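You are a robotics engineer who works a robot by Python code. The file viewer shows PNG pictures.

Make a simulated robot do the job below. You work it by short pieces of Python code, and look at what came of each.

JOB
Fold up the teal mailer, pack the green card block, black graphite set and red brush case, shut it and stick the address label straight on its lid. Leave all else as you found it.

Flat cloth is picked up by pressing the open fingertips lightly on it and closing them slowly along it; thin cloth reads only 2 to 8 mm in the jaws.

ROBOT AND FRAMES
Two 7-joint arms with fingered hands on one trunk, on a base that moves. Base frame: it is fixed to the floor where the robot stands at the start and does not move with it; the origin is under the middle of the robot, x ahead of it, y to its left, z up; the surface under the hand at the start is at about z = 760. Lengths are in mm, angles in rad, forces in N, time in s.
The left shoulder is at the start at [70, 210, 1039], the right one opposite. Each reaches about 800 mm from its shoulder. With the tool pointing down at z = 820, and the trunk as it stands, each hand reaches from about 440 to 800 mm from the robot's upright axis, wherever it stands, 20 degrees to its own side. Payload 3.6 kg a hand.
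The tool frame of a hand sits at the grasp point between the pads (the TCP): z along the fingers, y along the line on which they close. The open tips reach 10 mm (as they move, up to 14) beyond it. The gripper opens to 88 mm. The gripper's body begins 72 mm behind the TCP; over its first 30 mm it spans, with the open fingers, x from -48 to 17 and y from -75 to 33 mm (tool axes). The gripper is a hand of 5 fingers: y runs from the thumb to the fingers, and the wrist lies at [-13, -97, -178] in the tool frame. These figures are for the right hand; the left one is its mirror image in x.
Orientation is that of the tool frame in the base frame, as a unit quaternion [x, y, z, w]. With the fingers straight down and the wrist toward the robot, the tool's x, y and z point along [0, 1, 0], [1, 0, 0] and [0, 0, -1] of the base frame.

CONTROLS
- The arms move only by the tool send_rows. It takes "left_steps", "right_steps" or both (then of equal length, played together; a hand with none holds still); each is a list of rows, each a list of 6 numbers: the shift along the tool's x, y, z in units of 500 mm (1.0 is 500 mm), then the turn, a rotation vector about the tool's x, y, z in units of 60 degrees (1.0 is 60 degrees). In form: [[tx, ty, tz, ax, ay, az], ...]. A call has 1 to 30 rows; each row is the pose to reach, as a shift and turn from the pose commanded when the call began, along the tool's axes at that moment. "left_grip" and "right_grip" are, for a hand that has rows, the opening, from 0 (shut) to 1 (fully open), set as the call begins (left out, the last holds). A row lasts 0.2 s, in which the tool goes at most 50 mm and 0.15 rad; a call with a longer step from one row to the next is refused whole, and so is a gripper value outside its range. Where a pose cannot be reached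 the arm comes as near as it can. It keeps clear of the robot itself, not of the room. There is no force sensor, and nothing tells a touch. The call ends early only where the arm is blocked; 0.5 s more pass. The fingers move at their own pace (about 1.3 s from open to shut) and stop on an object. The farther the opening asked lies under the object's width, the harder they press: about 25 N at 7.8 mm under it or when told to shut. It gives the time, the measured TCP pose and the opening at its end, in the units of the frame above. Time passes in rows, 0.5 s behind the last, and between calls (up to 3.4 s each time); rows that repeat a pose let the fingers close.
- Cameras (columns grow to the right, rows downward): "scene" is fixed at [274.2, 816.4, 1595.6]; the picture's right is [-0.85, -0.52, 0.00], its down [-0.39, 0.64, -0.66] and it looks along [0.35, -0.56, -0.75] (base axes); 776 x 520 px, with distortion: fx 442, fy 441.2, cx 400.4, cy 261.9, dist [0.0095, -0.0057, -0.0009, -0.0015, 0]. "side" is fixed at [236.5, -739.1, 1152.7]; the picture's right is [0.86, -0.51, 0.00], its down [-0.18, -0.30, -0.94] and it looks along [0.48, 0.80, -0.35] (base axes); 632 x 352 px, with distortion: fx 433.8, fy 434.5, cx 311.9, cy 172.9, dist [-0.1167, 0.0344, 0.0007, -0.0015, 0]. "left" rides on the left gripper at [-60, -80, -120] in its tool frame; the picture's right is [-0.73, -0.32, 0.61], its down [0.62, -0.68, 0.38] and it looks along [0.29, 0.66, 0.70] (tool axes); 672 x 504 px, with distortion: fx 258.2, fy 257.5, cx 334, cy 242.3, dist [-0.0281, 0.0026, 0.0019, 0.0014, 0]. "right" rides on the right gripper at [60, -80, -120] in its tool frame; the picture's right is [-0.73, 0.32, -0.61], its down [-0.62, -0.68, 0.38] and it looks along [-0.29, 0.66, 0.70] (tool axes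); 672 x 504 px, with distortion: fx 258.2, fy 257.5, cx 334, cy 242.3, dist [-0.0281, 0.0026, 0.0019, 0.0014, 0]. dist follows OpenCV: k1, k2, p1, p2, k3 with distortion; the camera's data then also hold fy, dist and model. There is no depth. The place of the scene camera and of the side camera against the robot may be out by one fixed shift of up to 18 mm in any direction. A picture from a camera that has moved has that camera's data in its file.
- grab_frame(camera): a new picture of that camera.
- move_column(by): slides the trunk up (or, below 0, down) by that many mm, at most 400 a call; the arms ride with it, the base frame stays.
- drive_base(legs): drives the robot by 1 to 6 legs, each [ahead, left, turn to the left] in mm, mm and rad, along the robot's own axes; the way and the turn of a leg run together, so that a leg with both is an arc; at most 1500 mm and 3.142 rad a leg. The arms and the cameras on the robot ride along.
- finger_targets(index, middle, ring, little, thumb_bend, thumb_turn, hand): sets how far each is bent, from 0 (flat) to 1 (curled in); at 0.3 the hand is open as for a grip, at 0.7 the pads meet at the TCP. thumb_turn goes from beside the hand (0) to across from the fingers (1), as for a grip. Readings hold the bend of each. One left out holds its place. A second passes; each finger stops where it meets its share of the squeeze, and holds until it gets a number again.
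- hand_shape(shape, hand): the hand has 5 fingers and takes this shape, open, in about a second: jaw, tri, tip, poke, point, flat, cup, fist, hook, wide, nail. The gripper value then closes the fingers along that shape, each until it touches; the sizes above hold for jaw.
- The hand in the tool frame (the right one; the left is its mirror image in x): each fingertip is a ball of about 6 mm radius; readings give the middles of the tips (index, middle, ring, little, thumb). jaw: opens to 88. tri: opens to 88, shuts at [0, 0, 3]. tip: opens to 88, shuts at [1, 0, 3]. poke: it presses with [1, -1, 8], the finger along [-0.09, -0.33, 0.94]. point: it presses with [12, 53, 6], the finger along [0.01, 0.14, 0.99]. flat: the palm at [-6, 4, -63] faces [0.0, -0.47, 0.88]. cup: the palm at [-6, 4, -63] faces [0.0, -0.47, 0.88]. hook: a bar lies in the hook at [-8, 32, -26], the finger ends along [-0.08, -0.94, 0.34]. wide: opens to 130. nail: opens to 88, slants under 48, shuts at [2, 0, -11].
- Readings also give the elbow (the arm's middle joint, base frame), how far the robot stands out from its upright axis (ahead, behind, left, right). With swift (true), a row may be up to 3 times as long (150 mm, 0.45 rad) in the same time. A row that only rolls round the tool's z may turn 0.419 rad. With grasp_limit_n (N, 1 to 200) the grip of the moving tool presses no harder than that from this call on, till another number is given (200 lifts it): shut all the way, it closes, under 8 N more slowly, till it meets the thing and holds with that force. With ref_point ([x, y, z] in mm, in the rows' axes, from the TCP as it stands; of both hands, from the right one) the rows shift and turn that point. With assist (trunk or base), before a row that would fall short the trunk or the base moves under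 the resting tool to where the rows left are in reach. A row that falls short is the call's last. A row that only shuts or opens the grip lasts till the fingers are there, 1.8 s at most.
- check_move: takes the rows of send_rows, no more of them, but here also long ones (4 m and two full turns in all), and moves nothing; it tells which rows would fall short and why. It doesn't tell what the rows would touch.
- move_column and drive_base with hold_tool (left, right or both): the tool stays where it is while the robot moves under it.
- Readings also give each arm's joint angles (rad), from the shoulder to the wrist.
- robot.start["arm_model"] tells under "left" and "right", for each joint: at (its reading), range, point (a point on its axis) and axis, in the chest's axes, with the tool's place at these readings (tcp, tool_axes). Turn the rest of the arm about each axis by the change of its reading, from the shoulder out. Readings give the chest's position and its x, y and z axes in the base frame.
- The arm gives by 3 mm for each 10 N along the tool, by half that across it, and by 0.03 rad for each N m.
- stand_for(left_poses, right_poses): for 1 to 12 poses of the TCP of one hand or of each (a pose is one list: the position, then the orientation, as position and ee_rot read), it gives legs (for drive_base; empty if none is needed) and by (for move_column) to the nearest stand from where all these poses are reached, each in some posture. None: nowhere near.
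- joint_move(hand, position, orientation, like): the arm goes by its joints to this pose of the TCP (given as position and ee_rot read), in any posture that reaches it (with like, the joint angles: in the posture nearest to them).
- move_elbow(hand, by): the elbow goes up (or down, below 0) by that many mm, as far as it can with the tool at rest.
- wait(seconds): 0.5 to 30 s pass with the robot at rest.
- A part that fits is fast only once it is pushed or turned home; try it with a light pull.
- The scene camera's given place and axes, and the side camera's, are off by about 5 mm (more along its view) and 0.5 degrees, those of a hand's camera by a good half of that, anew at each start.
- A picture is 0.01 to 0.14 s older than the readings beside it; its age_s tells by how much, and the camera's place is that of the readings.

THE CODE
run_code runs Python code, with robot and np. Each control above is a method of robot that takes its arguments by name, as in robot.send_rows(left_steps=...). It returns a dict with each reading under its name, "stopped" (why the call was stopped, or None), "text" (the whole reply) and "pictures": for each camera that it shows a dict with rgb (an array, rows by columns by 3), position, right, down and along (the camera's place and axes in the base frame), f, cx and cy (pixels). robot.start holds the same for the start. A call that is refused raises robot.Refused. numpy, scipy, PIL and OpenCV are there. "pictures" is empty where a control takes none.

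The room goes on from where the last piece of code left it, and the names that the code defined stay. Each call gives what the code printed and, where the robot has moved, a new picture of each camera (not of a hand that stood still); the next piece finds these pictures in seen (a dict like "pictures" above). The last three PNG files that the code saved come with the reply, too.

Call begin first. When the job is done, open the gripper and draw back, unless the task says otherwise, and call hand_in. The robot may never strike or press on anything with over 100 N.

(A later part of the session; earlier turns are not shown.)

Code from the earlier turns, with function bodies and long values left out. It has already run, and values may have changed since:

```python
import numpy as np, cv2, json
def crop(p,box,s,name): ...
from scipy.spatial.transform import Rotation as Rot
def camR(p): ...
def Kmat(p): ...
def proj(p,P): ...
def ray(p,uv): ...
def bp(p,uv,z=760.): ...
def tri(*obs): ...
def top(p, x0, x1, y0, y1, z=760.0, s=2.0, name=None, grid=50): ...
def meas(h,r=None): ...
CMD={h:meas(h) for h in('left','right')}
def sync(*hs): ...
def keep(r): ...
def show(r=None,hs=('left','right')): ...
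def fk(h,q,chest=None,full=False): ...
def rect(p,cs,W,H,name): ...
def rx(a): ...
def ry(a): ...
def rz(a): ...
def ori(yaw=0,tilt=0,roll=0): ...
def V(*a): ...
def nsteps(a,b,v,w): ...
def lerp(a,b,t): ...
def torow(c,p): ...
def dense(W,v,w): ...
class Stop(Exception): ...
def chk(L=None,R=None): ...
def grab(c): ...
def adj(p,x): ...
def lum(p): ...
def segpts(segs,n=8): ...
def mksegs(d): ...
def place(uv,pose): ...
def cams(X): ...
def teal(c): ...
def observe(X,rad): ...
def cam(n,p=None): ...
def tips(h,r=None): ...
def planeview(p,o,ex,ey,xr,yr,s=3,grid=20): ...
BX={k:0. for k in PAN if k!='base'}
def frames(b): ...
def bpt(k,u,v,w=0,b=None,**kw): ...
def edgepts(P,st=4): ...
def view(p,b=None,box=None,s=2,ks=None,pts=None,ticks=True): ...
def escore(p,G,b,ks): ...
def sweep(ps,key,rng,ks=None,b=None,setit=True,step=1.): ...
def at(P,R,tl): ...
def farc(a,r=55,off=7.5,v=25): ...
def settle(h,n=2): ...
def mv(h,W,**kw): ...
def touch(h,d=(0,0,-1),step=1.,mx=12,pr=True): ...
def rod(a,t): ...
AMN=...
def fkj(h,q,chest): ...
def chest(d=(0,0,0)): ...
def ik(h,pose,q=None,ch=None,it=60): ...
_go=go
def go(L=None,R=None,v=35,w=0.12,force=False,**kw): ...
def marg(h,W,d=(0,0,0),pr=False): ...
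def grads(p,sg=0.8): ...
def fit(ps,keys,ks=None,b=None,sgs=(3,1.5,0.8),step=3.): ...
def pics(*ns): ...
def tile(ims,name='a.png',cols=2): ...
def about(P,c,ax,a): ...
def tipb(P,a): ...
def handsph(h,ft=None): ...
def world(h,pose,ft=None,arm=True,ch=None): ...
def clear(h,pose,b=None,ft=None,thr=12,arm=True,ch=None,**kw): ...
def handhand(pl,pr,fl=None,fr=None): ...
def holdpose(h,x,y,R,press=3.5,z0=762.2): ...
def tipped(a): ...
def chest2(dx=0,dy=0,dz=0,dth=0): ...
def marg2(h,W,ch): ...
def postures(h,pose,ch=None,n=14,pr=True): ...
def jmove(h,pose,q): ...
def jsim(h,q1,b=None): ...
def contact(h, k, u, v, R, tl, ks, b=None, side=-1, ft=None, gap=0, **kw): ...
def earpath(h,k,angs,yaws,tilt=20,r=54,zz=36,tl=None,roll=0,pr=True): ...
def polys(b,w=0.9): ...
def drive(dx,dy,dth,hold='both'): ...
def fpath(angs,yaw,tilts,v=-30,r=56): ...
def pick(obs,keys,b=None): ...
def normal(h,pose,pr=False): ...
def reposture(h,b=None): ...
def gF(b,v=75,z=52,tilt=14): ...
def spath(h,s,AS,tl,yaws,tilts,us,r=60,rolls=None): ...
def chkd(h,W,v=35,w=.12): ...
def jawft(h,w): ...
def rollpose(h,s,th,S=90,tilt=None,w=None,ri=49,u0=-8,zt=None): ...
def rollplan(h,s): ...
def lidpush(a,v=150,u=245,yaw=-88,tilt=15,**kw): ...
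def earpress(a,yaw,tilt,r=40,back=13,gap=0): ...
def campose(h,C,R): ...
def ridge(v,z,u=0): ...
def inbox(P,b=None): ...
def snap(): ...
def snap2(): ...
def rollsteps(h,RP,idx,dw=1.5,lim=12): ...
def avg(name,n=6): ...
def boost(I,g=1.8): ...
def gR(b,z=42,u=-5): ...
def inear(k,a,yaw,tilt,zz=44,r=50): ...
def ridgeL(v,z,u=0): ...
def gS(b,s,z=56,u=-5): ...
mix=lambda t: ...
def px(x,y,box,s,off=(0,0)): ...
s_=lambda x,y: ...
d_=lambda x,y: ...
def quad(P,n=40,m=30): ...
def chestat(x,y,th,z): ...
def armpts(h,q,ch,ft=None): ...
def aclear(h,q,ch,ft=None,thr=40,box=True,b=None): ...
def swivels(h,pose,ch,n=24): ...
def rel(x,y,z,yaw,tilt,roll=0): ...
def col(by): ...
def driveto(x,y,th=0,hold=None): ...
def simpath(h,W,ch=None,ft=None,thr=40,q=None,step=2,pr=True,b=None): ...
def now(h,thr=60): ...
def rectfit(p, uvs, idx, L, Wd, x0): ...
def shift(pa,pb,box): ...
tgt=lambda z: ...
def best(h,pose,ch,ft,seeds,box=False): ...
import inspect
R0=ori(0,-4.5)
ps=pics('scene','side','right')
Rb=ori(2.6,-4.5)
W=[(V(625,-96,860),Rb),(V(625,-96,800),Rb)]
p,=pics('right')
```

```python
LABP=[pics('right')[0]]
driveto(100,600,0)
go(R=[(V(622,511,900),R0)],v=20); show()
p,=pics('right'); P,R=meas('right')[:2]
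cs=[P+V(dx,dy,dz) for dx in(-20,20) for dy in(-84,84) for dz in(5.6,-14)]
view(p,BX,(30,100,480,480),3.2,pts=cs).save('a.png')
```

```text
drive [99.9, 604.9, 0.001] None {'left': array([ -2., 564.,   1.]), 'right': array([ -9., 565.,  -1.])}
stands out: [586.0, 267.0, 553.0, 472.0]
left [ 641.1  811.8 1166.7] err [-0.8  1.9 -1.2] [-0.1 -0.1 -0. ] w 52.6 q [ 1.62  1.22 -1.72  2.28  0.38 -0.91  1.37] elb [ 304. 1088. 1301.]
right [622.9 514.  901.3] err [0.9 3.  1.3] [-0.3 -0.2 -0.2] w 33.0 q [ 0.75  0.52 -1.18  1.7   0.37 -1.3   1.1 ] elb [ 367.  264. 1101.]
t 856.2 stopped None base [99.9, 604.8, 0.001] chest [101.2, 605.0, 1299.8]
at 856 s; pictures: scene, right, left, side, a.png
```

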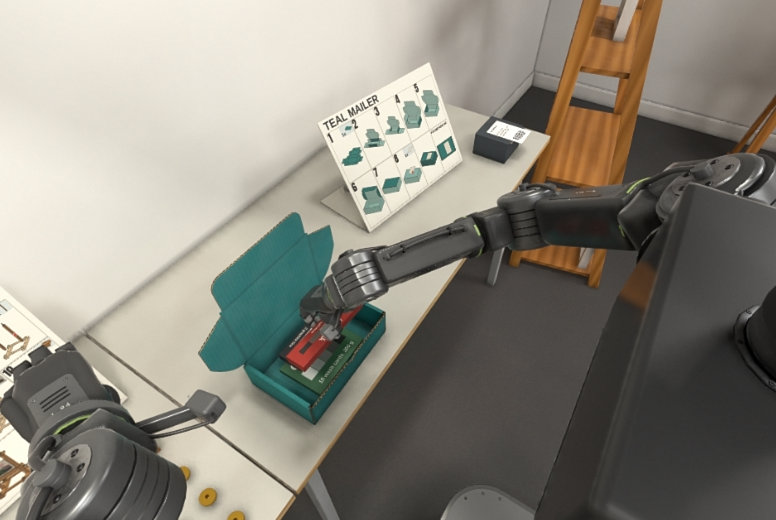

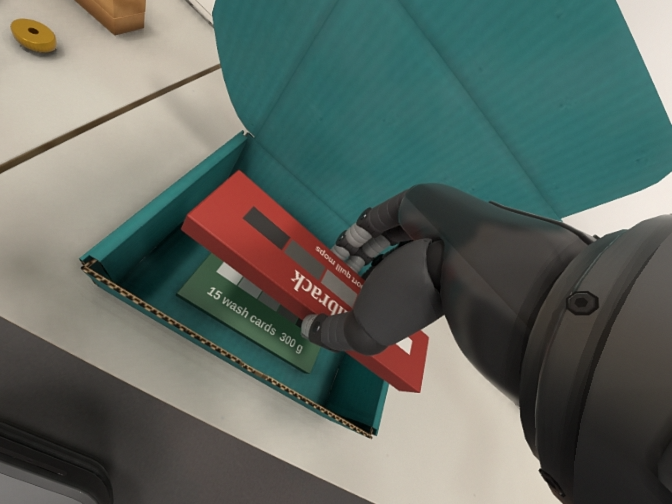

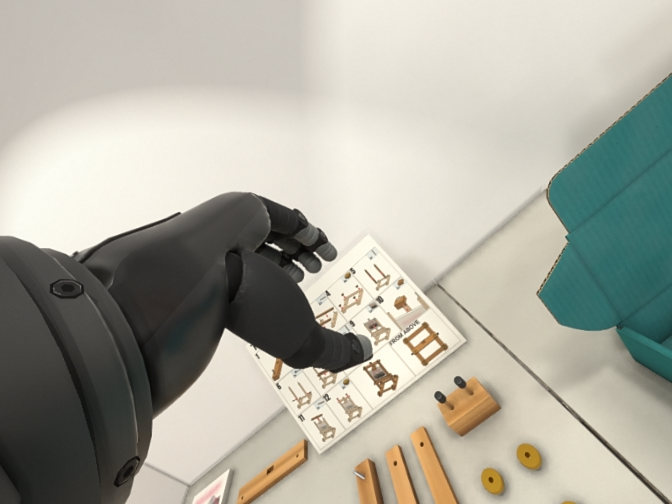

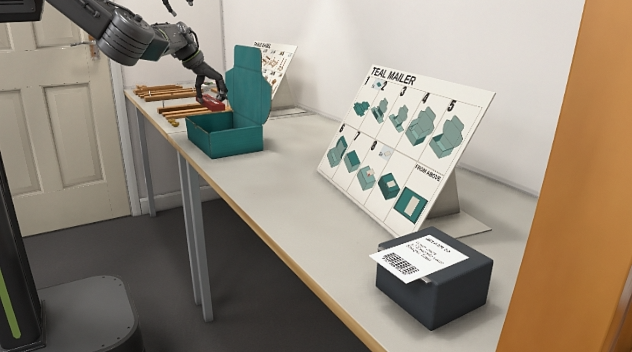

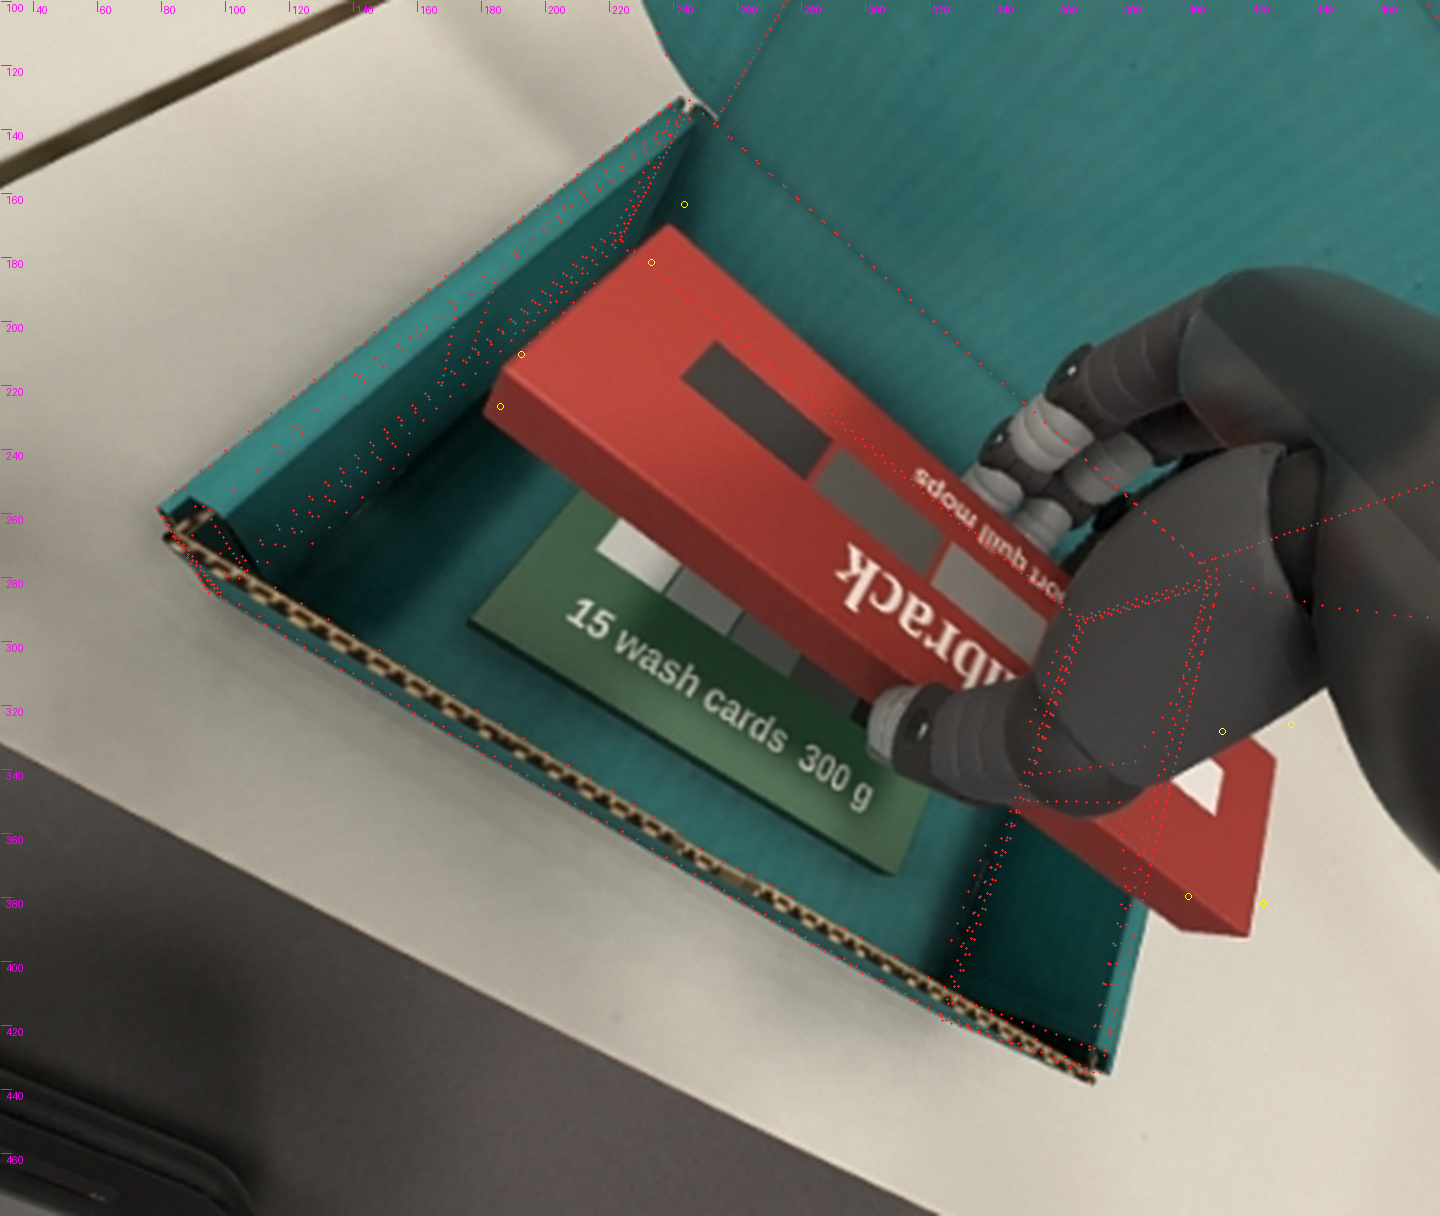

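```python
print(clear('right',(V(622,511,788),R0),ft=jawft('right',46),thr=20))
go(R=[(V(622,510,830),R0),(V(622,510,797),R0)],v=15); show()
go(R=[(V(622,510,787),R0)],v=4); show()
```

```text
{'thumb:F': 9, 'index:base': 14, 'middle:base': 15, 'index:table': 16, 'ring:base': 17, 'middle:table': 17, 'thumb:base': 20, 'ring:table': 20}
left [ 641.2  812.  1166.6] err [-0.7  2.1 -1.3] [-0.1 -0.1 -0. ] w 52.6 q [ 1.62  1.22 -1.72  2.28  0.38 -0.91  1.37] elb [ 304. 1088. 1301.]
right [622.2 511.8 797.5] err [0.2 1.8 0.5] [-0.2 -0.1 -0.1] w 33.0 q [ 0.65  0.43 -1.24  1.39  0.24 -1.02  1.13] elb [ 353.  289. 1075.]
t 858.5 stopped None base [99.9, 604.8, 0.001] chest [101.1, 605.1, 1299.8]
left [ 640.6  812.2 1166.9] err [-1.3  2.3 -1. ] [-0.1 -0.1 -0. ] w 52.6 q [ 1.62  1.22 -1.72  2.28  0.38 -0.91  1.37] elb [ 304. 1088. 1301.]
right [622.4 511.7 789.7] err [0.4 1.7 2.7] [-0.3 -0.1 -0.1] w 33.0 q [ 0.64  0.41 -1.24  1.35  0.23 -1.    1.13] elb [ 349.  293. 1074.]
t 859.5 stopped None base [99.9, 604.8, 0.001] chest [100.5, 605.9, 1299.7]
at 859 s; pictures: scene, right, side
```

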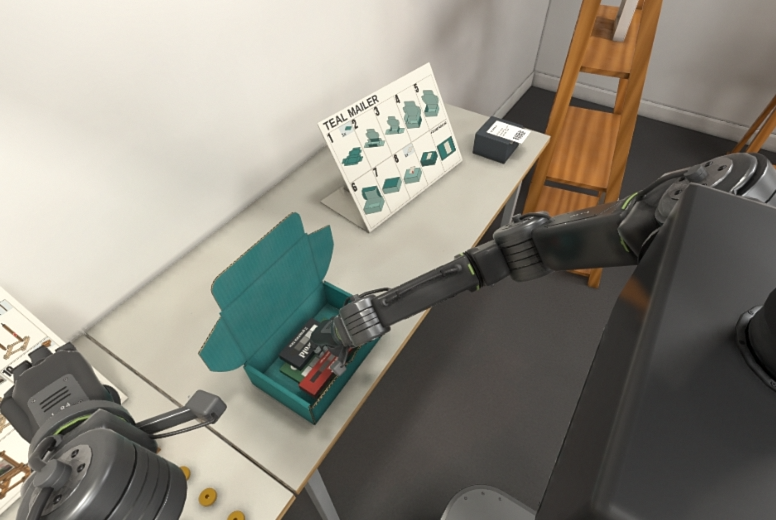

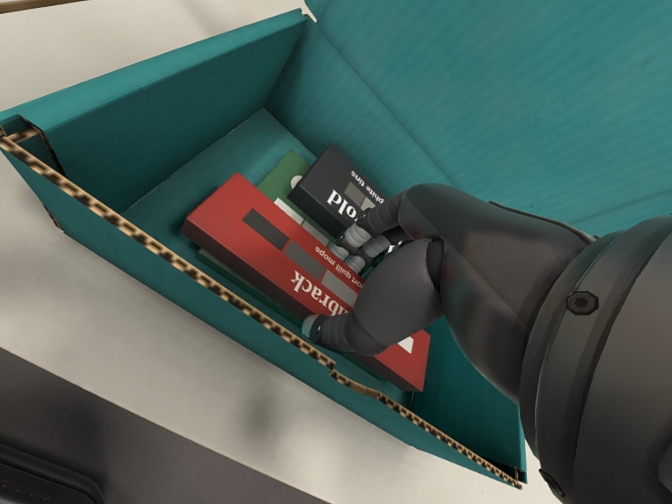

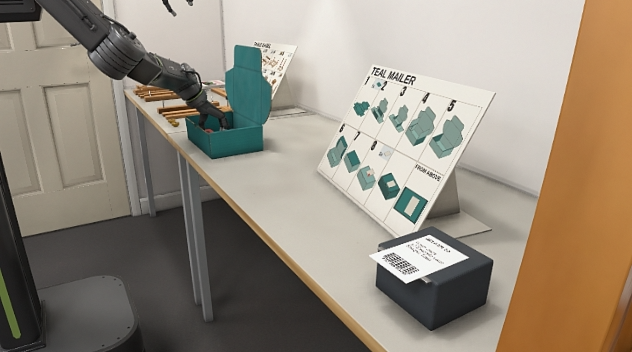

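```python
go(R=[(V(621,510,788.5),R0)]*4,rg=.55)
go(R=[(V(621,510,815),R0)],v=8)
go(R=[(V(630,470,930),ori(0,3))],v=20); show()
p,=pics('right'); top(p,560,750,380,640,z=793,s=4,name='a.png',grid=20)
```

```text
left [ 641.1  811.5 1166.7] err [-0.8  1.6 -1.2] [-0.1 -0.1 -0. ] w 52.6 q [ 1.62  1.22 -1.72  2.28  0.38 -0.91  1.37] elb [ 304. 1088. 1301.]
right [629.4 469.9 931.7] err [-0.6 -0.1  1.7] [ 0.1 -0.2 -0.1] w 49.2 q [ 0.74  0.68 -1.15  1.84  0.3  -1.23  1.13] elb [ 351.  220. 1120.]
t 863.9 stopped None base [99.9, 604.8, 0.001] chest [101.1, 604.8, 1300.1]
at 864 s; pictures: scene, right, side, a.png
```

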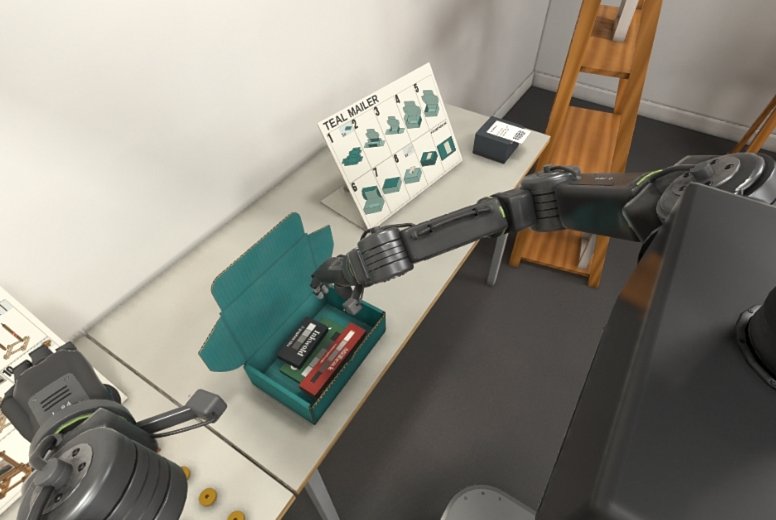

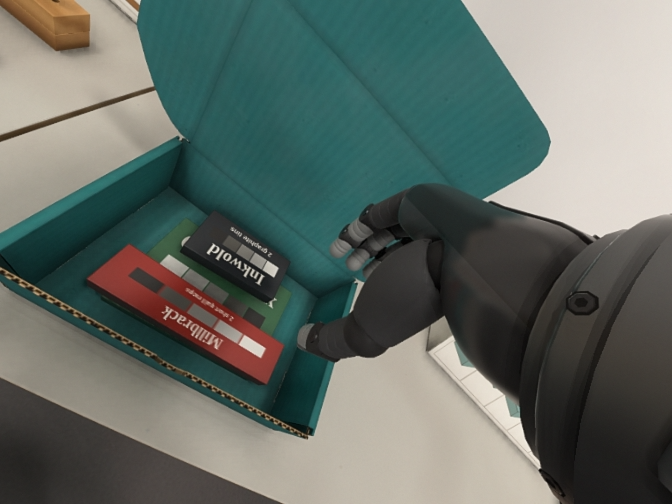

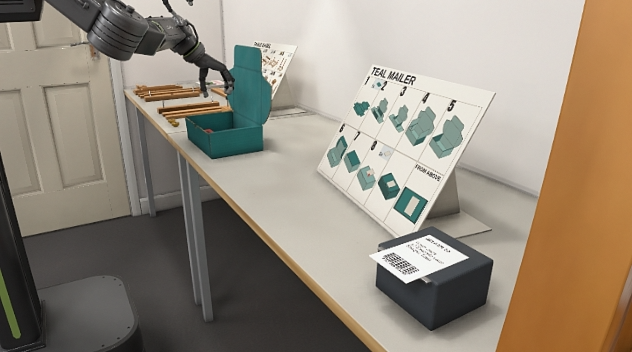

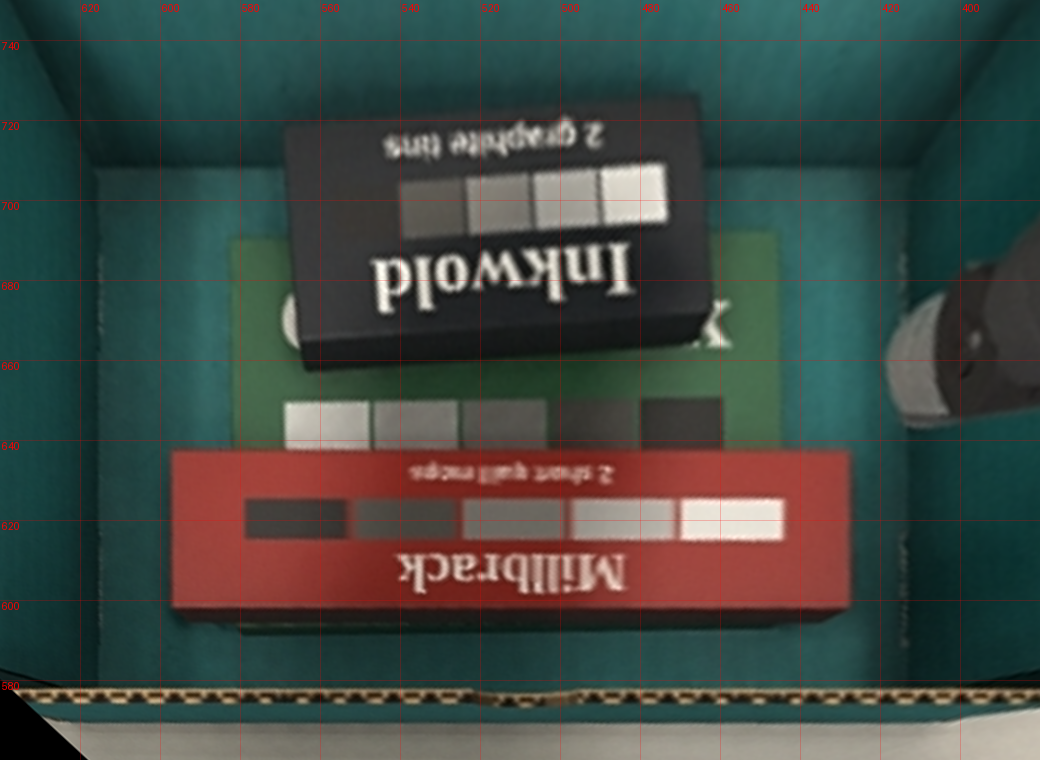

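```python
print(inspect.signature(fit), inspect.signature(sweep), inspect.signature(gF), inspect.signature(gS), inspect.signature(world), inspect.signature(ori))
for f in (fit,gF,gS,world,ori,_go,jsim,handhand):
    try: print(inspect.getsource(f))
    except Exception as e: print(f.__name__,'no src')
print(AMN['right'][3].round(2))
ps=pics('scene','side','left','right')
fit(ps,['lid','tuck','dL','dR','x','y','yaw'],['lid','tuck','dL','dR','F','SL','SR'])
print({k:round(v,1) for k,v in BX.items()})
```

```text
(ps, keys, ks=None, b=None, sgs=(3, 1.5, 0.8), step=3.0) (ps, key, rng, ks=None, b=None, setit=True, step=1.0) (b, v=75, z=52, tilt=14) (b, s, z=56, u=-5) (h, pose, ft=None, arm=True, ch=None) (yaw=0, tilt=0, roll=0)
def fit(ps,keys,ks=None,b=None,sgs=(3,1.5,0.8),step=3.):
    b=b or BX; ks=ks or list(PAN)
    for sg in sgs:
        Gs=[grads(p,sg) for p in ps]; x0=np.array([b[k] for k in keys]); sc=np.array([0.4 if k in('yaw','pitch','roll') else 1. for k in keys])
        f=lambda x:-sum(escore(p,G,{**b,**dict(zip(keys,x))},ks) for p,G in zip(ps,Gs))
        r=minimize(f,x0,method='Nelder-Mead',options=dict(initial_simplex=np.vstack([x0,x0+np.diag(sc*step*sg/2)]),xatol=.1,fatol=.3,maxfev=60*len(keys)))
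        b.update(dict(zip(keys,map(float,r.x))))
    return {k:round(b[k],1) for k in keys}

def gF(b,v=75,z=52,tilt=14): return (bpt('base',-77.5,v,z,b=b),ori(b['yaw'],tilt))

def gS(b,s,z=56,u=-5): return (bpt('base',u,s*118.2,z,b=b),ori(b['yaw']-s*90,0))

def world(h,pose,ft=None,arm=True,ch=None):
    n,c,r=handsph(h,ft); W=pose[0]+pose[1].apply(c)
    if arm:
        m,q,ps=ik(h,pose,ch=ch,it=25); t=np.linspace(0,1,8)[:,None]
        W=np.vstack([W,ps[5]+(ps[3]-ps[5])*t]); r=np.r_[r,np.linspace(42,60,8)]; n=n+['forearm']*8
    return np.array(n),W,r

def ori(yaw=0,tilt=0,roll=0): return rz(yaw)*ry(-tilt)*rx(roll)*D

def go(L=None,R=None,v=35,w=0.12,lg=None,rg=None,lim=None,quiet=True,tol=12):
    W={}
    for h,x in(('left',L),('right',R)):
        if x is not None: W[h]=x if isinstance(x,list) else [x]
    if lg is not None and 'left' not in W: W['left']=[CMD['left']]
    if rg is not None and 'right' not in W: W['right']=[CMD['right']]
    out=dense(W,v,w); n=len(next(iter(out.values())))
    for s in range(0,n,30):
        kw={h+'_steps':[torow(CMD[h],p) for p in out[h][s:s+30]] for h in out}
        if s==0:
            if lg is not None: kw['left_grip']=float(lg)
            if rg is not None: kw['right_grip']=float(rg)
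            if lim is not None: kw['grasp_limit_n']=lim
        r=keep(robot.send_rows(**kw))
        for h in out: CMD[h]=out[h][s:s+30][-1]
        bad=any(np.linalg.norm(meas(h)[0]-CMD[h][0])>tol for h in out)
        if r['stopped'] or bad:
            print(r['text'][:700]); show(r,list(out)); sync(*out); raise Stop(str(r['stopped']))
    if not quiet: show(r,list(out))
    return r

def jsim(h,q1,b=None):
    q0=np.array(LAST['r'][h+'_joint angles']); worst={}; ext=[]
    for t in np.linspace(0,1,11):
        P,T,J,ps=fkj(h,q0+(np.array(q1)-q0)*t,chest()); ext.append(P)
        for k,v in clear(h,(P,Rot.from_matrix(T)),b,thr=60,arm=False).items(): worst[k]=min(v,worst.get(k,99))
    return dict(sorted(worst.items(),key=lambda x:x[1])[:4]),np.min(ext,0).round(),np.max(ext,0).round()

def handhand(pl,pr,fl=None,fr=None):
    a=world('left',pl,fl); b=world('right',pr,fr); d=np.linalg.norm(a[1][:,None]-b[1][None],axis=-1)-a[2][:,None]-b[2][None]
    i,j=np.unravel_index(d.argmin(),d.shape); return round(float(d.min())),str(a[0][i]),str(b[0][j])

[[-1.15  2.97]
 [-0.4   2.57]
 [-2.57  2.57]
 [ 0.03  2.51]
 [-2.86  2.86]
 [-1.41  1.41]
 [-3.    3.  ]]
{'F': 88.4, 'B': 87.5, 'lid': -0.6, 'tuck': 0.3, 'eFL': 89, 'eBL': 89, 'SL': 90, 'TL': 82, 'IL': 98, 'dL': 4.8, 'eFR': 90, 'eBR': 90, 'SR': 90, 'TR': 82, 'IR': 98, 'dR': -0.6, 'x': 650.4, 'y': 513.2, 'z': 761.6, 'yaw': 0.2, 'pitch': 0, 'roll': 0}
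at 864 s; pictures: none, as the robot has not moved
```

```python
BX['y']=512.4; BX['x']=650.2; BX['yaw']=0
def gT(th,lid,phi,u=354,v=0,b=None):
    bb={**(b or BX),'tuck':th,'lid':lid}
    P=bpt('tuck',u,v,0,b=bb); ang=bb['B']-90+lid+th
    return (P,ori(bb['yaw'],ang+phi))
for h in ('right','left'):
  s=1 if h=='left' else -1
  for (x,y,z) in [(100,512-s*90,1390),(100,512-s*90,1300),(85,512,1300),(85,512,1205),(40,512-s*150,1300),(40,512-s*150,1200),(100,512-s*220,1250)]:
    ch=chestat(x,y,0,z)
    for phi in (-15,0):
        q=np.array([.9,.7,-1.3,1.9,.3,-1.1,1.1]); r=[]
        for th in (0,20,40,60,80,95,110):
            P=gT(th,-1,phi); m,q,ps=ik(h,P,q,ch,it=60); r.append(round(float(m),2))
        c=clear(h,P,ft=jawft(h,2),arm=False,thr=25,tuck=110,lid=-1)
        print(h,(x,y,z),phi,r,q.round(1),{k:v for k,v in c.items() if 'tuck' not in k})
```

```text
right (100, 602, 1390) -15 [0.4, 0.52, 0.38, 0.44, 0.55, 0.29, -1.0] [ 0.5 -0.1 -1.   0.2 -2.2 -1.5  2.9] {'wrist:F': 18}
right (100, 602, 1390) 0 [0.46, 0.43, 0.4, 0.57, 0.33, -1.0, -1.0] [ 0.5 -0.  -0.9  0.3 -2.4 -1.6  2.8] {'wrist:F': -26, 'camarm:F': 1, 'cam:F': 10, 'flange:F': 14}
right (100, 602, 1300) -15 [0.37, 0.47, 0.31, 0.29, 0.58, 0.52, 0.18] [ 0.4  0.1 -0.8  0.9 -2.3 -1.2  2.6] {'wrist:F': 18}
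right (100, 602, 1300) 0 [0.44, 0.39, 0.23, 0.51, 0.54, 0.22, -1.0] [ 0.5 -0.1 -0.7  0.4 -2.5 -1.6  2.8] {'wrist:F': -26, 'camarm:F': 1, 'cam:F': 10, 'flange:F': 14}
right (85, 512, 1300) -15 [0.26, 0.44, 0.29, 0.24, 0.53, 0.43, 0.02] [ 0.6 -0.2 -0.8  0.4 -2.3 -1.4  2.7] {'wrist:F': 18}
right (85, 512, 1300) 0 [0.41, 0.37, 0.14, 0.48, 0.45, 0.11, -1.0] [ 0.7 -0.3 -0.9  0.  -2.4 -1.7  2.8] {'wrist:F': -26, 'camarm:F': 1, 'cam:F': 10, 'flange:F': 14}
right (85, 512, 1205) -15 [0.19, 0.42, 0.32, 0.03, 0.47, 0.51, 0.36] [ 0.4  0.  -0.8  1.2 -2.1 -1.1  2.3] {'wrist:F': 18}
right (85, 512, 1205) 0 [0.38, 0.38, 0.14, 0.4, 0.51, 0.39, 0.01] [ 0.6 -0.1 -0.8  0.7 -2.5 -1.4  2.6] {'wrist:F': -26, 'camarm:F': 1, 'cam:F': 10, 'flange:F': 14}
right (40, 662, 1300) -15 [-1.0, 0.52, 0.54, 0.48, 0.57, 0.5, 0.07] [ 0.6  0.1 -0.9  0.4 -2.2 -1.3  2.9] {'wrist:F': 18}
right (40, 662, 1300) 0 [0.46, 0.57, 0.49, 0.55, 0.52, 0.15, -1.0] [ 0.7 -0.1 -0.8  0.  -2.4 -1.7  3. ] {'wrist:F': -26, 'camarm:F': 1, 'cam:F': 10, 'flange:F': 14}
right (40, 662, 1200) -15 [0.07, -1.0, -1.0, -1.0, 0.08, 0.5, 0.55] [ 0.4  0.2 -0.5  1.2  0.8  0.9 -0.5] {'wrist:F': 18}
right (40, 662, 1200) 0 [0.41, 0.53, 0.42, 0.42, 0.58, 0.45, 0.05] [ 0.6  0.2 -0.7  0.7 -2.4 -1.4  2.8] {'wrist:F': -26, 'camarm:F': 1, 'cam:F': 10, 'flange:F': 14}
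right (100, 732, 1250) -15 [0.35, 0.52, 0.5, 0.44, 0.5, 0.58, 0.32] [ 0.3  0.5 -0.7  1.3 -2.2 -1.1  2.7] {'wrist:F': 18}
right (100, 732, 1250) 0 [0.44, 0.53, 0.46, 0.47, 0.57, 0.36, -0.02] [ 0.4  0.3 -0.7  0.8 -2.4 -1.4  2.9] {'wrist:F': -26, 'camarm:F': 1, 'cam:F': 10, 'flange:F': 14}
left (100, 422, 1390) -15 [0.4, 0.52, 0.38, 0.44, 0.55, 0.29, -1.0] [ 0.5 -0.1 -0.9  0.2 -2.3 -1.5  2.9] {'wrist:F': 18}
left (100, 422, 1390) 0 [0.46, 0.43, 0.4, 0.57, 0.33, -1.0, -1.0] [ 0.5 -0.  -0.9  0.3 -2.4 -1.6  2.8] {'wrist:F': -26, 'camarm:F': 1, 'cam:F': 10, 'flange:F': 14}
left (100, 422, 1300) -15 [0.37, 0.47, 0.31, 0.29, 0.58, 0.52, 0.18] [ 0.4  0.1 -0.8  0.9 -2.3 -1.2  2.6] {'wrist:F': 18}
left (100, 422, 1300) 0 [0.44, 0.39, 0.23, 0.51, 0.54, 0.22, -1.0] [ 0.5 -0.1 -0.7  0.4 -2.5 -1.6  2.8] {'wrist:F': -26, 'camarm:F': 1, 'cam:F': 10, 'flange:F': 14}
left (85, 512, 1300) -15 [0.27, 0.44, 0.29, 0.24, 0.53, 0.43, 0.02] [ 0.6 -0.2 -0.8  0.4 -2.3 -1.4  2.7] {'wrist:F': 18}
left (85, 512, 1300) 0 [0.41, 0.37, 0.14, 0.48, 0.45, 0.11, -1.0] [ 0.7 -0.3 -0.9  0.  -2.4 -1.7  2.8] {'wrist:F': -26, 'camarm:F': 1, 'cam:F': 10, 'flange:F': 14}
left (85, 512, 1205) -15 [0.19, 0.42, 0.32, 0.03, 0.47, 0.51, 0.36] [ 0.4  0.  -0.8  1.2 -2.1 -1.1  2.3] {'wrist:F': 18}
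left (85, 512, 1205) 0 [0.38, 0.38, 0.14, 0.4, 0.52, 0.39, 0.01] [ 0.6 -0.1 -0.8  0.7 -2.5 -1.4  2.6] {'wrist:F': -26, 'camarm:F': 1, 'cam:F': 10, 'flange:F': 14}
left (40, 362, 1300) -15 [-1.0, 0.53, 0.54, 0.48, 0.57, 0.5, 0.07] [ 0.6  0.1 -0.9  0.4 -2.2 -1.3  2.9] {'wrist:F': 18}
left (40, 362, 1300) 0 [0.46, 0.57, 0.49, 0.55, 0.52, 0.15, -1.0] [ 0.7 -0.1 -0.8  0.  -2.4 -1.7  3. ] {'wrist:F': -26, 'camarm:F': 1, 'cam:F': 10, 'flange:F': 14}
left (40, 362, 1200) -15 [0.07, -1.0, -1.0, -1.0, -1.0, -1.0, -1.0] [ 3.3  2.9  2.7 -0.3  3.  -1.7 -3.1] {'wrist:F': 18}
left (40, 362, 1200) 0 [0.41, 0.53, 0.42, 0.42, 0.58, 0.45, 0.05] [ 0.6  0.2 -0.8  0.7 -2.4 -1.4  2.8] {'wrist:F': -26, 'camarm:F': 1, 'cam:F': 10, 'flange:F': 14}
left (100, 292, 1250) -15 [0.35, 0.52, 0.51, 0.44, 0.5, 0.58, 0.32] [ 0.3  0.5 -0.7  1.3 -2.2 -1.1  2.7] {'wrist:F': 18}
left (100, 292, 1250) 0 [0.44, 0.53, 0.47, 0.47, 0.57, 0.36, -0.02] [ 0.4  0.3 -0.7  0.8 -2.4 -1.4  2.9] {'wrist:F': -26, 'camarm:F': 1, 'cam:F': 10, 'flange:F': 14}
at 864 s; pictures: none, as the robot has not moved
```

```python
G0=gT(0,BX['lid'],-13); print(G0[0])
up=bpt('tuck',400,0,0)
W=[(V(640,500,1090),ori(0,10)),(V(700,512,1105),ori(0,-8)),(up,G0[1])]
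simpath('right',W+[G0],thr=15); print(chkd('right',W+[G0]))
go(R=W,v=22,w=.08,rg=.45); show()
p=pics('right','side'); tile([view(p[0],BX,(150,100,550,450),2.2,ks=['tuck','lid']),view(p[1],BX,(170,0,330,170),5,ks=['tuck','lid'])])
```

```text
[ 742.93305236  512.4        1036.7289311 ]
min margin 0.2 {} end q [ 1.66  0.27 -2.01  1.06  1.58 -1.    0.84] elb [ 470.  336. 1315.]
every row is in reach
left [ 640.8  812.  1166.8] err [-1.1  2.1 -1.1] [-0.1 -0.1 -0. ] w 52.6 q [ 1.6   1.22 -1.71  2.28  0.36 -0.91  1.37] elb [ 300. 1093. 1301.]
right [ 745.   516.4 1084.6] err [0.1 4.  1.9] [-0.1 -0.1 -0.1] w 39.5 q [ 1.59  0.32 -1.67  1.1   1.36 -1.24  0.82] elb [ 467.  323. 1304.]
t 867.5 stopped None base [99.9, 604.8, 0.001] chest [100.5, 604.1, 1303.8]
at 868 s; pictures: scene, right, side, a.png
```

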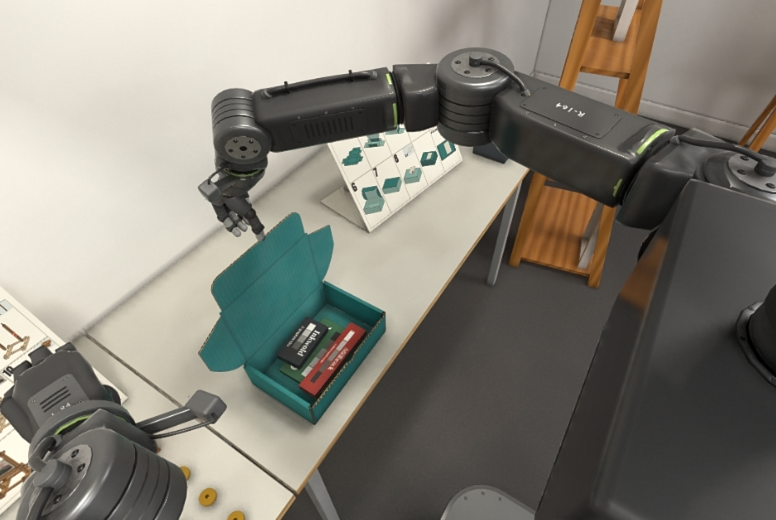

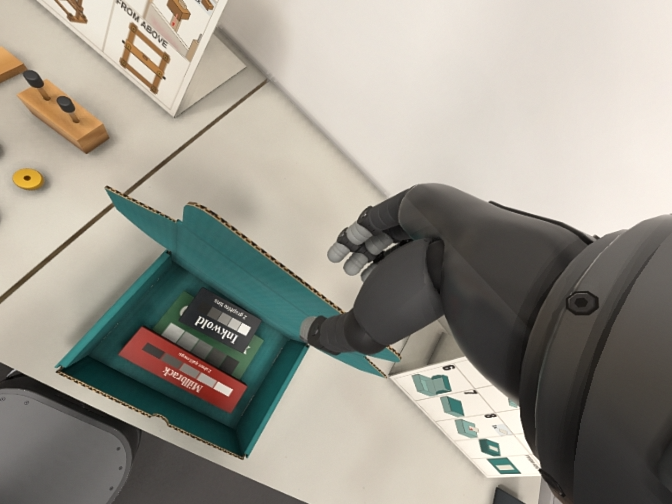

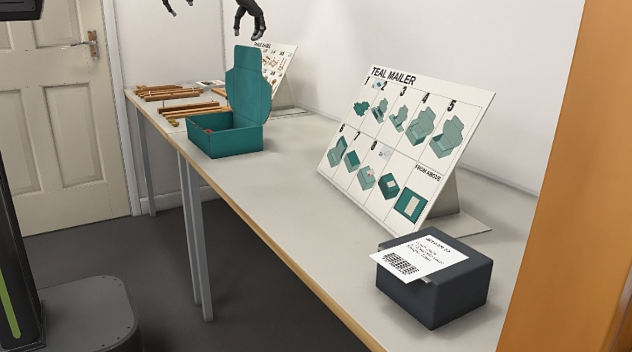

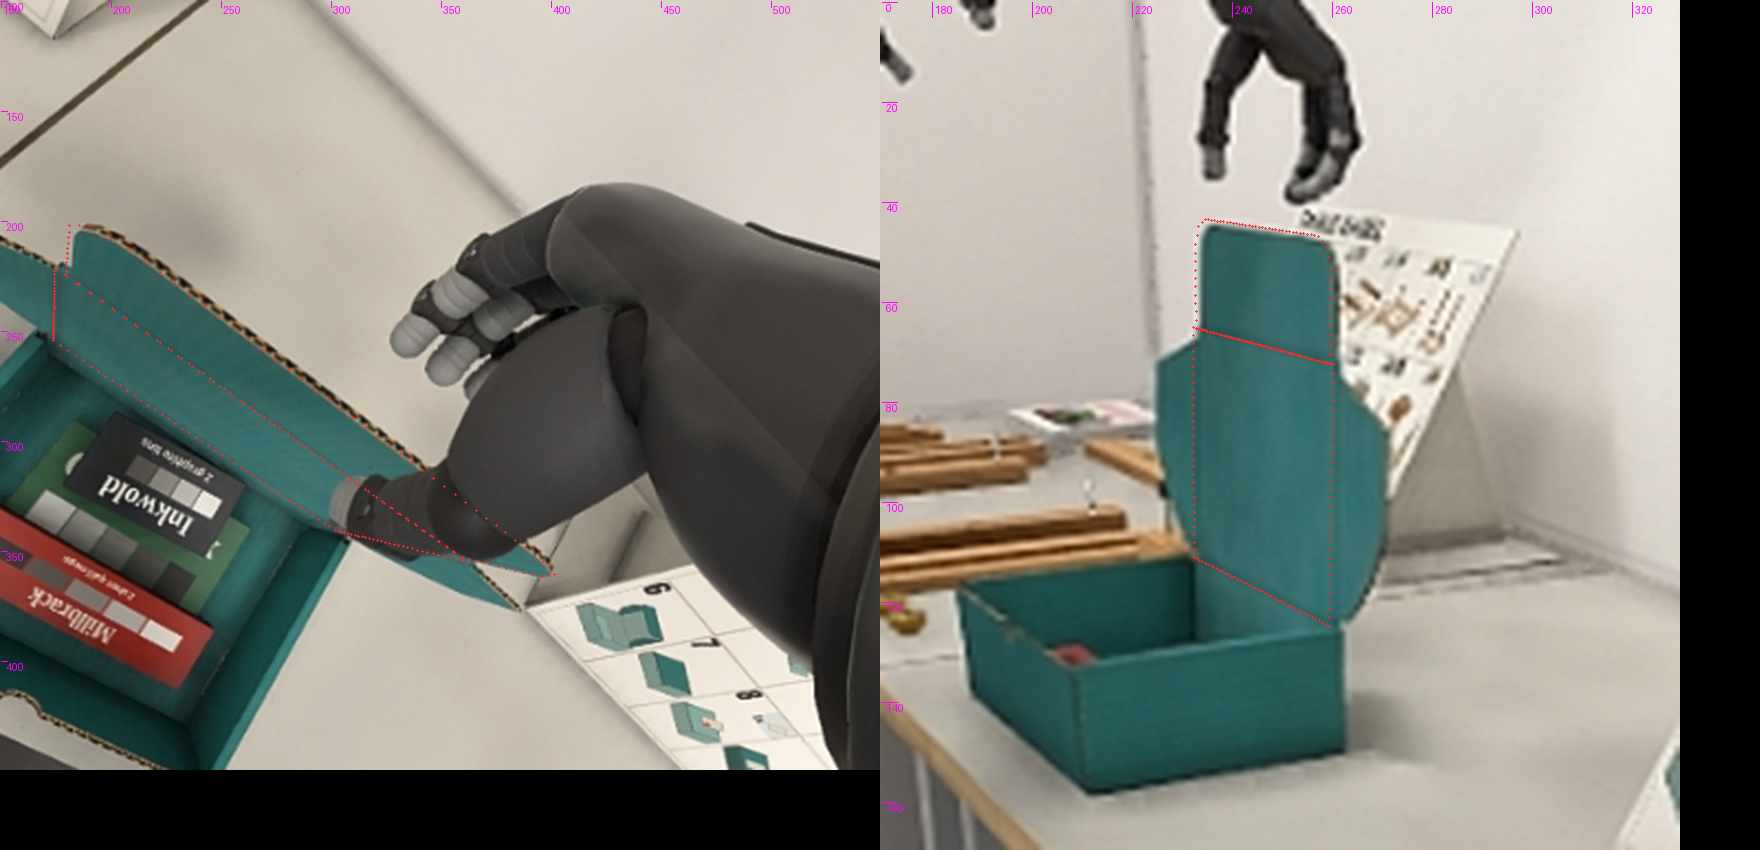

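```python
go(R=[G0],v=12)
go(R=[G0]*5,rg=0,lim=18); show()
W=[gT(t,BX['lid'],-13) for t in range(5,46,5)]
go(R=W,v=15,w=.07); show()
ps=pics('right','side','scene'); b={**BX,'tuck':45}
print(fit(ps,['lid','tuck','x','y','yaw'],['lid','tuck','dL','dR','F','SL','SR'],b=b))
tile([view(ps[0],b,(100,50,550,450),2,ks=['tuck','lid']),view(ps[1],b,(170,0,330,170),5,ks=['tuck','lid','SR'])])
```

```text
left [ 641.3  812.3 1166.5] err [-0.6  2.4 -1.4] [-0.1 -0.1 -0. ] w 52.6 q [ 1.6   1.22 -1.71  2.28  0.36 -0.91  1.37] elb [ 304. 1092. 1300.]
right [ 744.1  513.2 1037.9] err [1.2 0.8 1.2] [-0.2 -0.3  0. ] w 0.0 q [ 1.51  0.32 -1.68  1.08  1.3  -1.17  0.84] elb [ 470.  323. 1282.]
t 871.8 stopped None base [99.9, 604.8, 0.001] chest [101.0, 604.4, 1303.8]
left [ 637.9  811.4 1166.7] err [-4.   1.5 -1.2] [-0.1 -0.1 -0. ] w 52.6 q [ 1.6   1.22 -1.71  2.27  0.37 -0.91  1.36] elb [ 300. 1088. 1302.]
right [ 703.7  515.1 1032.6] err [-3.1  2.7  8.6] [-0.4 -0.5  0.4] w 0.0 q [ 1.39  0.59 -1.86  1.82  0.07 -1.19  1.78] elb [ 434.  244. 1245.]
t 875.9 stopped None base [99.9, 604.8, 0.001] chest [98.7, 604.1, 1302.5]
{'lid': 4.2, 'tuck': 28.8, 'x': 652.5, 'y': 511.5, 'yaw': -0.3}
at 876 s; pictures: scene, right, side, a.png
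```

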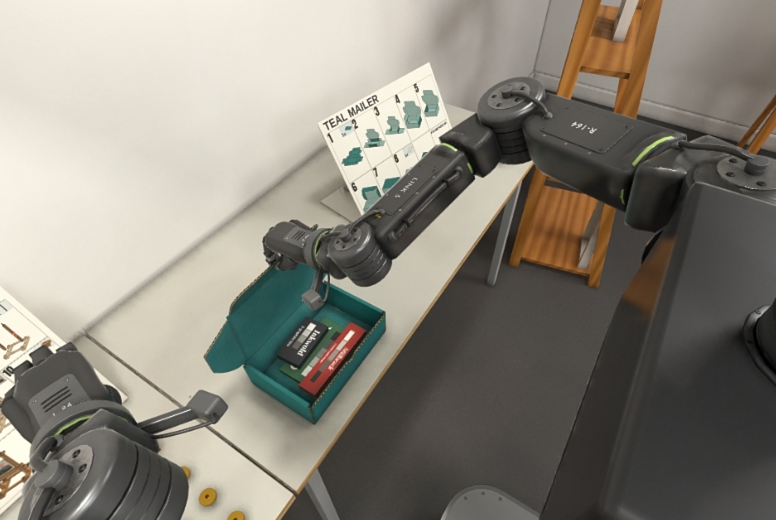

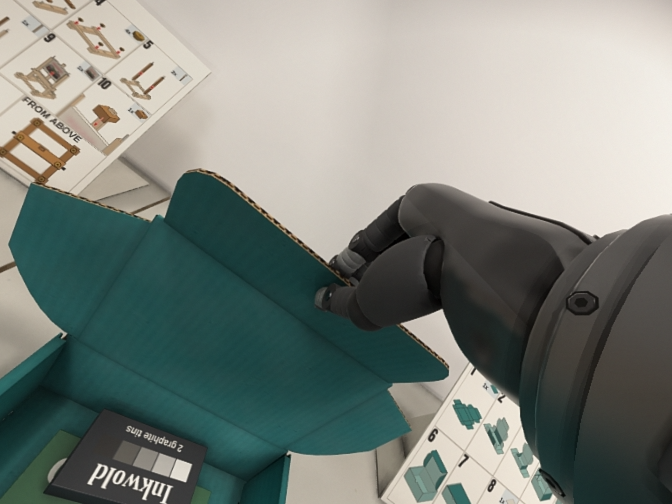

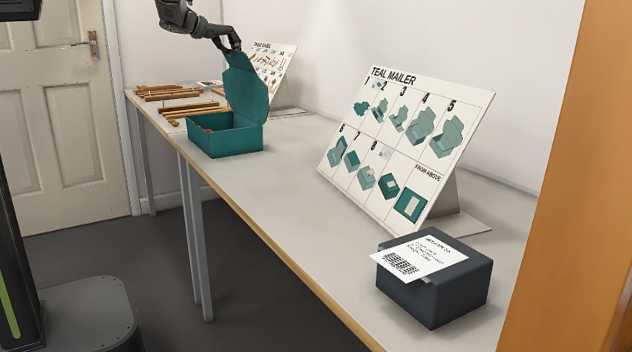

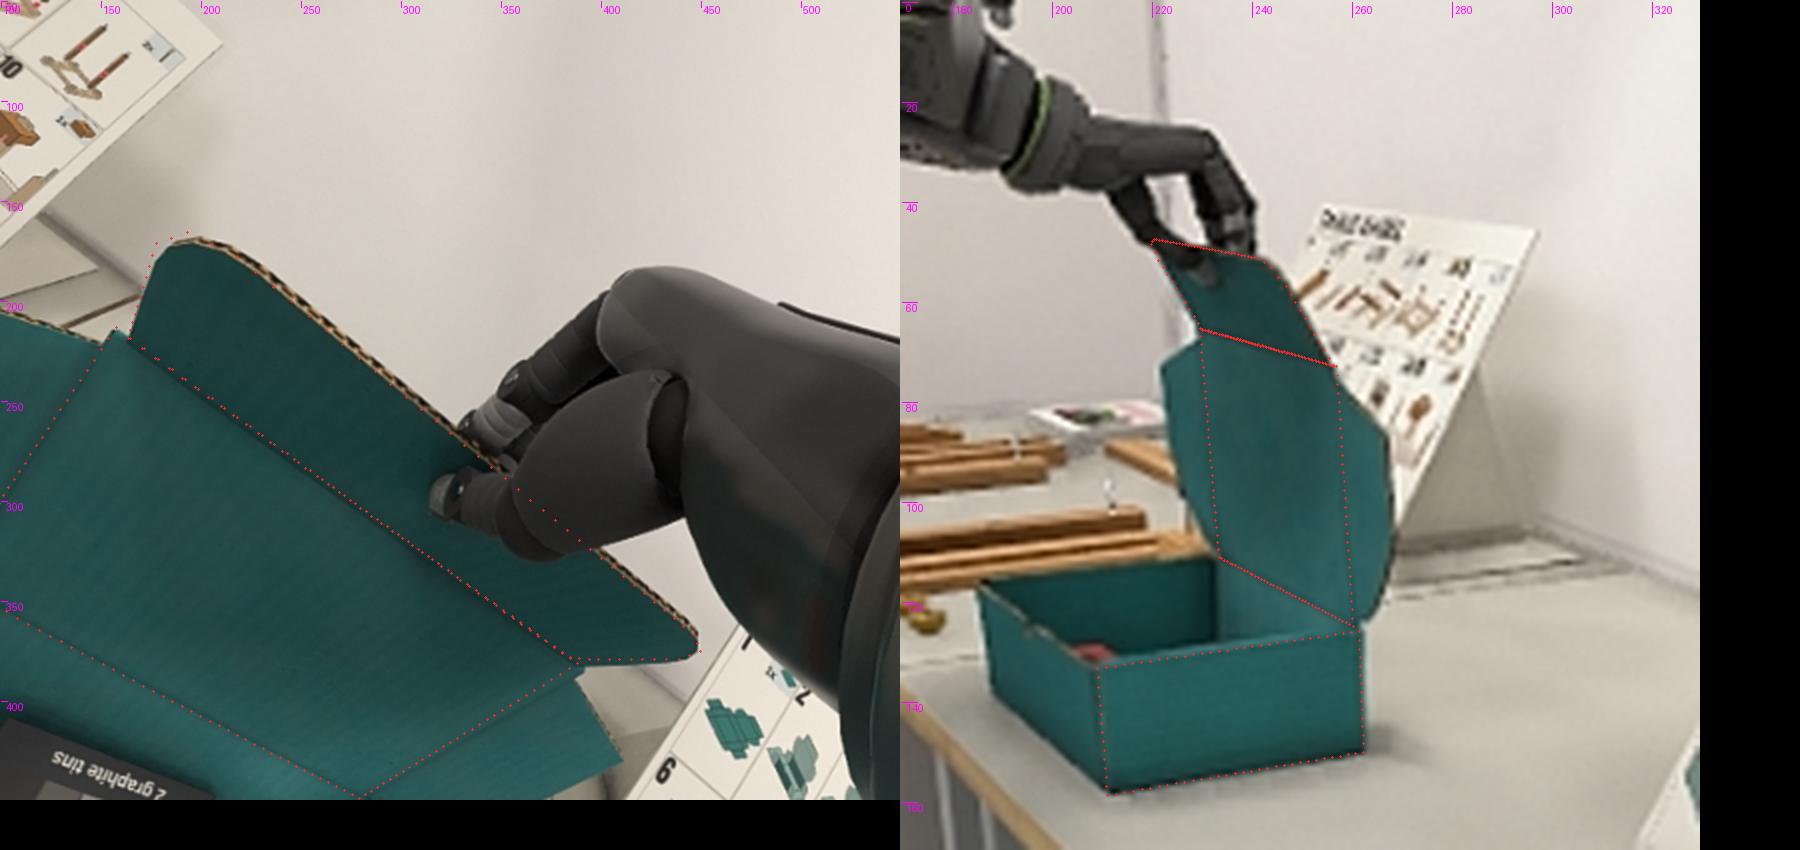

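```python
sync('right'); go(R=[CMD['right']]*2,v=5); show()
ps=pics('right','side','scene'); b={**BX,'tuck':29,'lid':4}
print(fit(ps,['lid','tuck'],['lid','tuck','dL','dR'],b=b,sgs=(1.5,.8)))
Rk,tk=frames(b)['tuck']; P,R=meas('right')[:2]
loc=Rk.T@(P-tk); Rl=Rot.from_matrix(Rk).inv()*R
print(loc, 'phi',np.degrees(np.arctan2(R.apply([0,0,1])[0],-R.apply([0,0,1])[2]))-(b['B']-90+b['lid']+b['tuck']))
def gT2(th,lid):
    Rk,tk=frames({**BX,'tuck':th,'lid':lid})['tuck']; return (Rk@loc+tk,Rot.from_matrix(Rk)*Rl)
for th,lid in((90,0),(95,-5),(100,-10),(105,-15),(105,-20),(100,-15)):
    P=gT2(th,lid); c=clear('right',P,thr=30,arm=False,tuck=th,lid=lid)
    print(th,lid,P[0].round(),{k:v for k,v in c.items() if 'tuck' not in k})
```

```text
left [ 638.1  811.3 1166.7] err [-3.8  1.4 -1.2] [-0.1 -0.1 -0. ] w 52.6 q [ 1.6   1.22 -1.71  2.27  0.37 -0.91  1.36] elb [ 300. 1088. 1302.]
right [ 703.9  515.  1032.1] err [ 0.2 -0.1 -0.5] [0. 0. 0.] w 0.0 q [ 1.38  0.59 -1.86  1.82  0.06 -1.19  1.78] elb [ 434.  244. 1245.]
t 876.6 stopped None base [99.9, 604.8, 0.001] chest [99.0, 604.1, 1302.4]
{'lid': 3.0, 'tuck': 31.1}
[356.40713854   2.6         -0.82879581] phi -2.256728654679055
90 0 [686. 515. 990.] {}
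95 -5 [699. 515. 989.] {}
100 -10 [712. 515. 987.] {}
105 -15 [725. 515. 983.] {'wrist:F': 28}
105 -20 [738. 515. 983.] {}
100 -15 [726. 515. 988.] {}
at 877 s; pictures: scene, side
```

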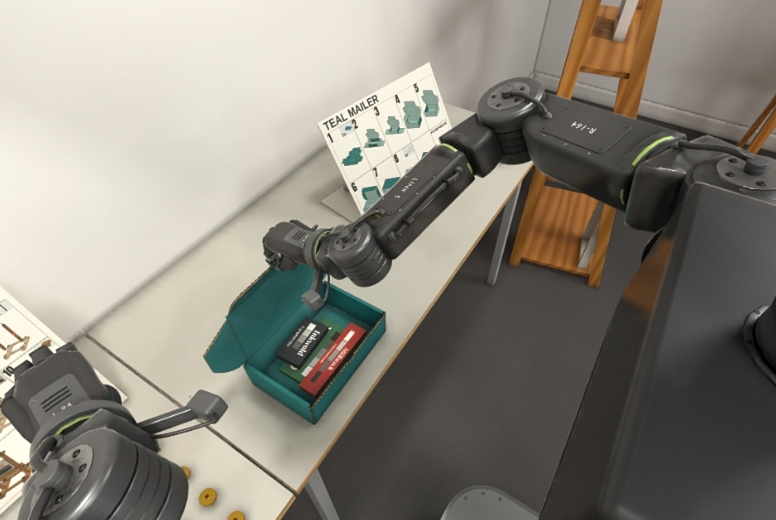

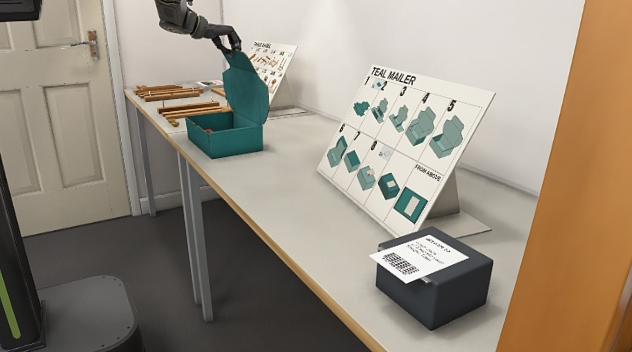

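```python
lidf=lambda t:np.interp(t,[31,105],[3,-13])
W=[gT2(t,lidf(t)) for t in range(35,76,5)]
print(chkd('right',W))
go(R=W,v=15,w=.07); show()
ps=pics('right','side','scene'); b={**BX,'tuck':75,'lid':lidf(75)}
print(fit(ps,['lid','tuck','x','y','yaw'],['lid','tuck','dL','dR','F','SL','SR'],b=b))
tile([view(ps[0],b,(100,50,550,450),2,ks=['tuck','lid']),view(ps[1],b,(170,0,330,170),5,ks=['tuck','lid','SR'])])
```

```text
every row is in reach
left [ 640.   811.7 1168.1] err [-1.9  1.8  0.2] [-0.1 -0.1 -0. ] w 52.6 q [ 1.6   1.22 -1.71  2.27  0.38 -0.91  1.36] elb [ 301. 1092. 1304.]
right [ 711.4  514.7 1002.7] err [ 3.2 -0.3 -4.5] [ 0.1  0.5 -0.4] w 0.0 q [ 1.03  0.49 -1.85  1.55 -0.83 -1.4   2.12] elb [ 405.  273. 1149.]
t 879.3 stopped None base [99.9, 604.8, 0.001] chest [101.3, 605.3, 1300.9]
{'lid': -5.7, 'tuck': 80.5, 'x': 658.7, 'y': 514.8, 'yaw': -3.7}
at 879 s; pictures: scene, right, side, a.png
```

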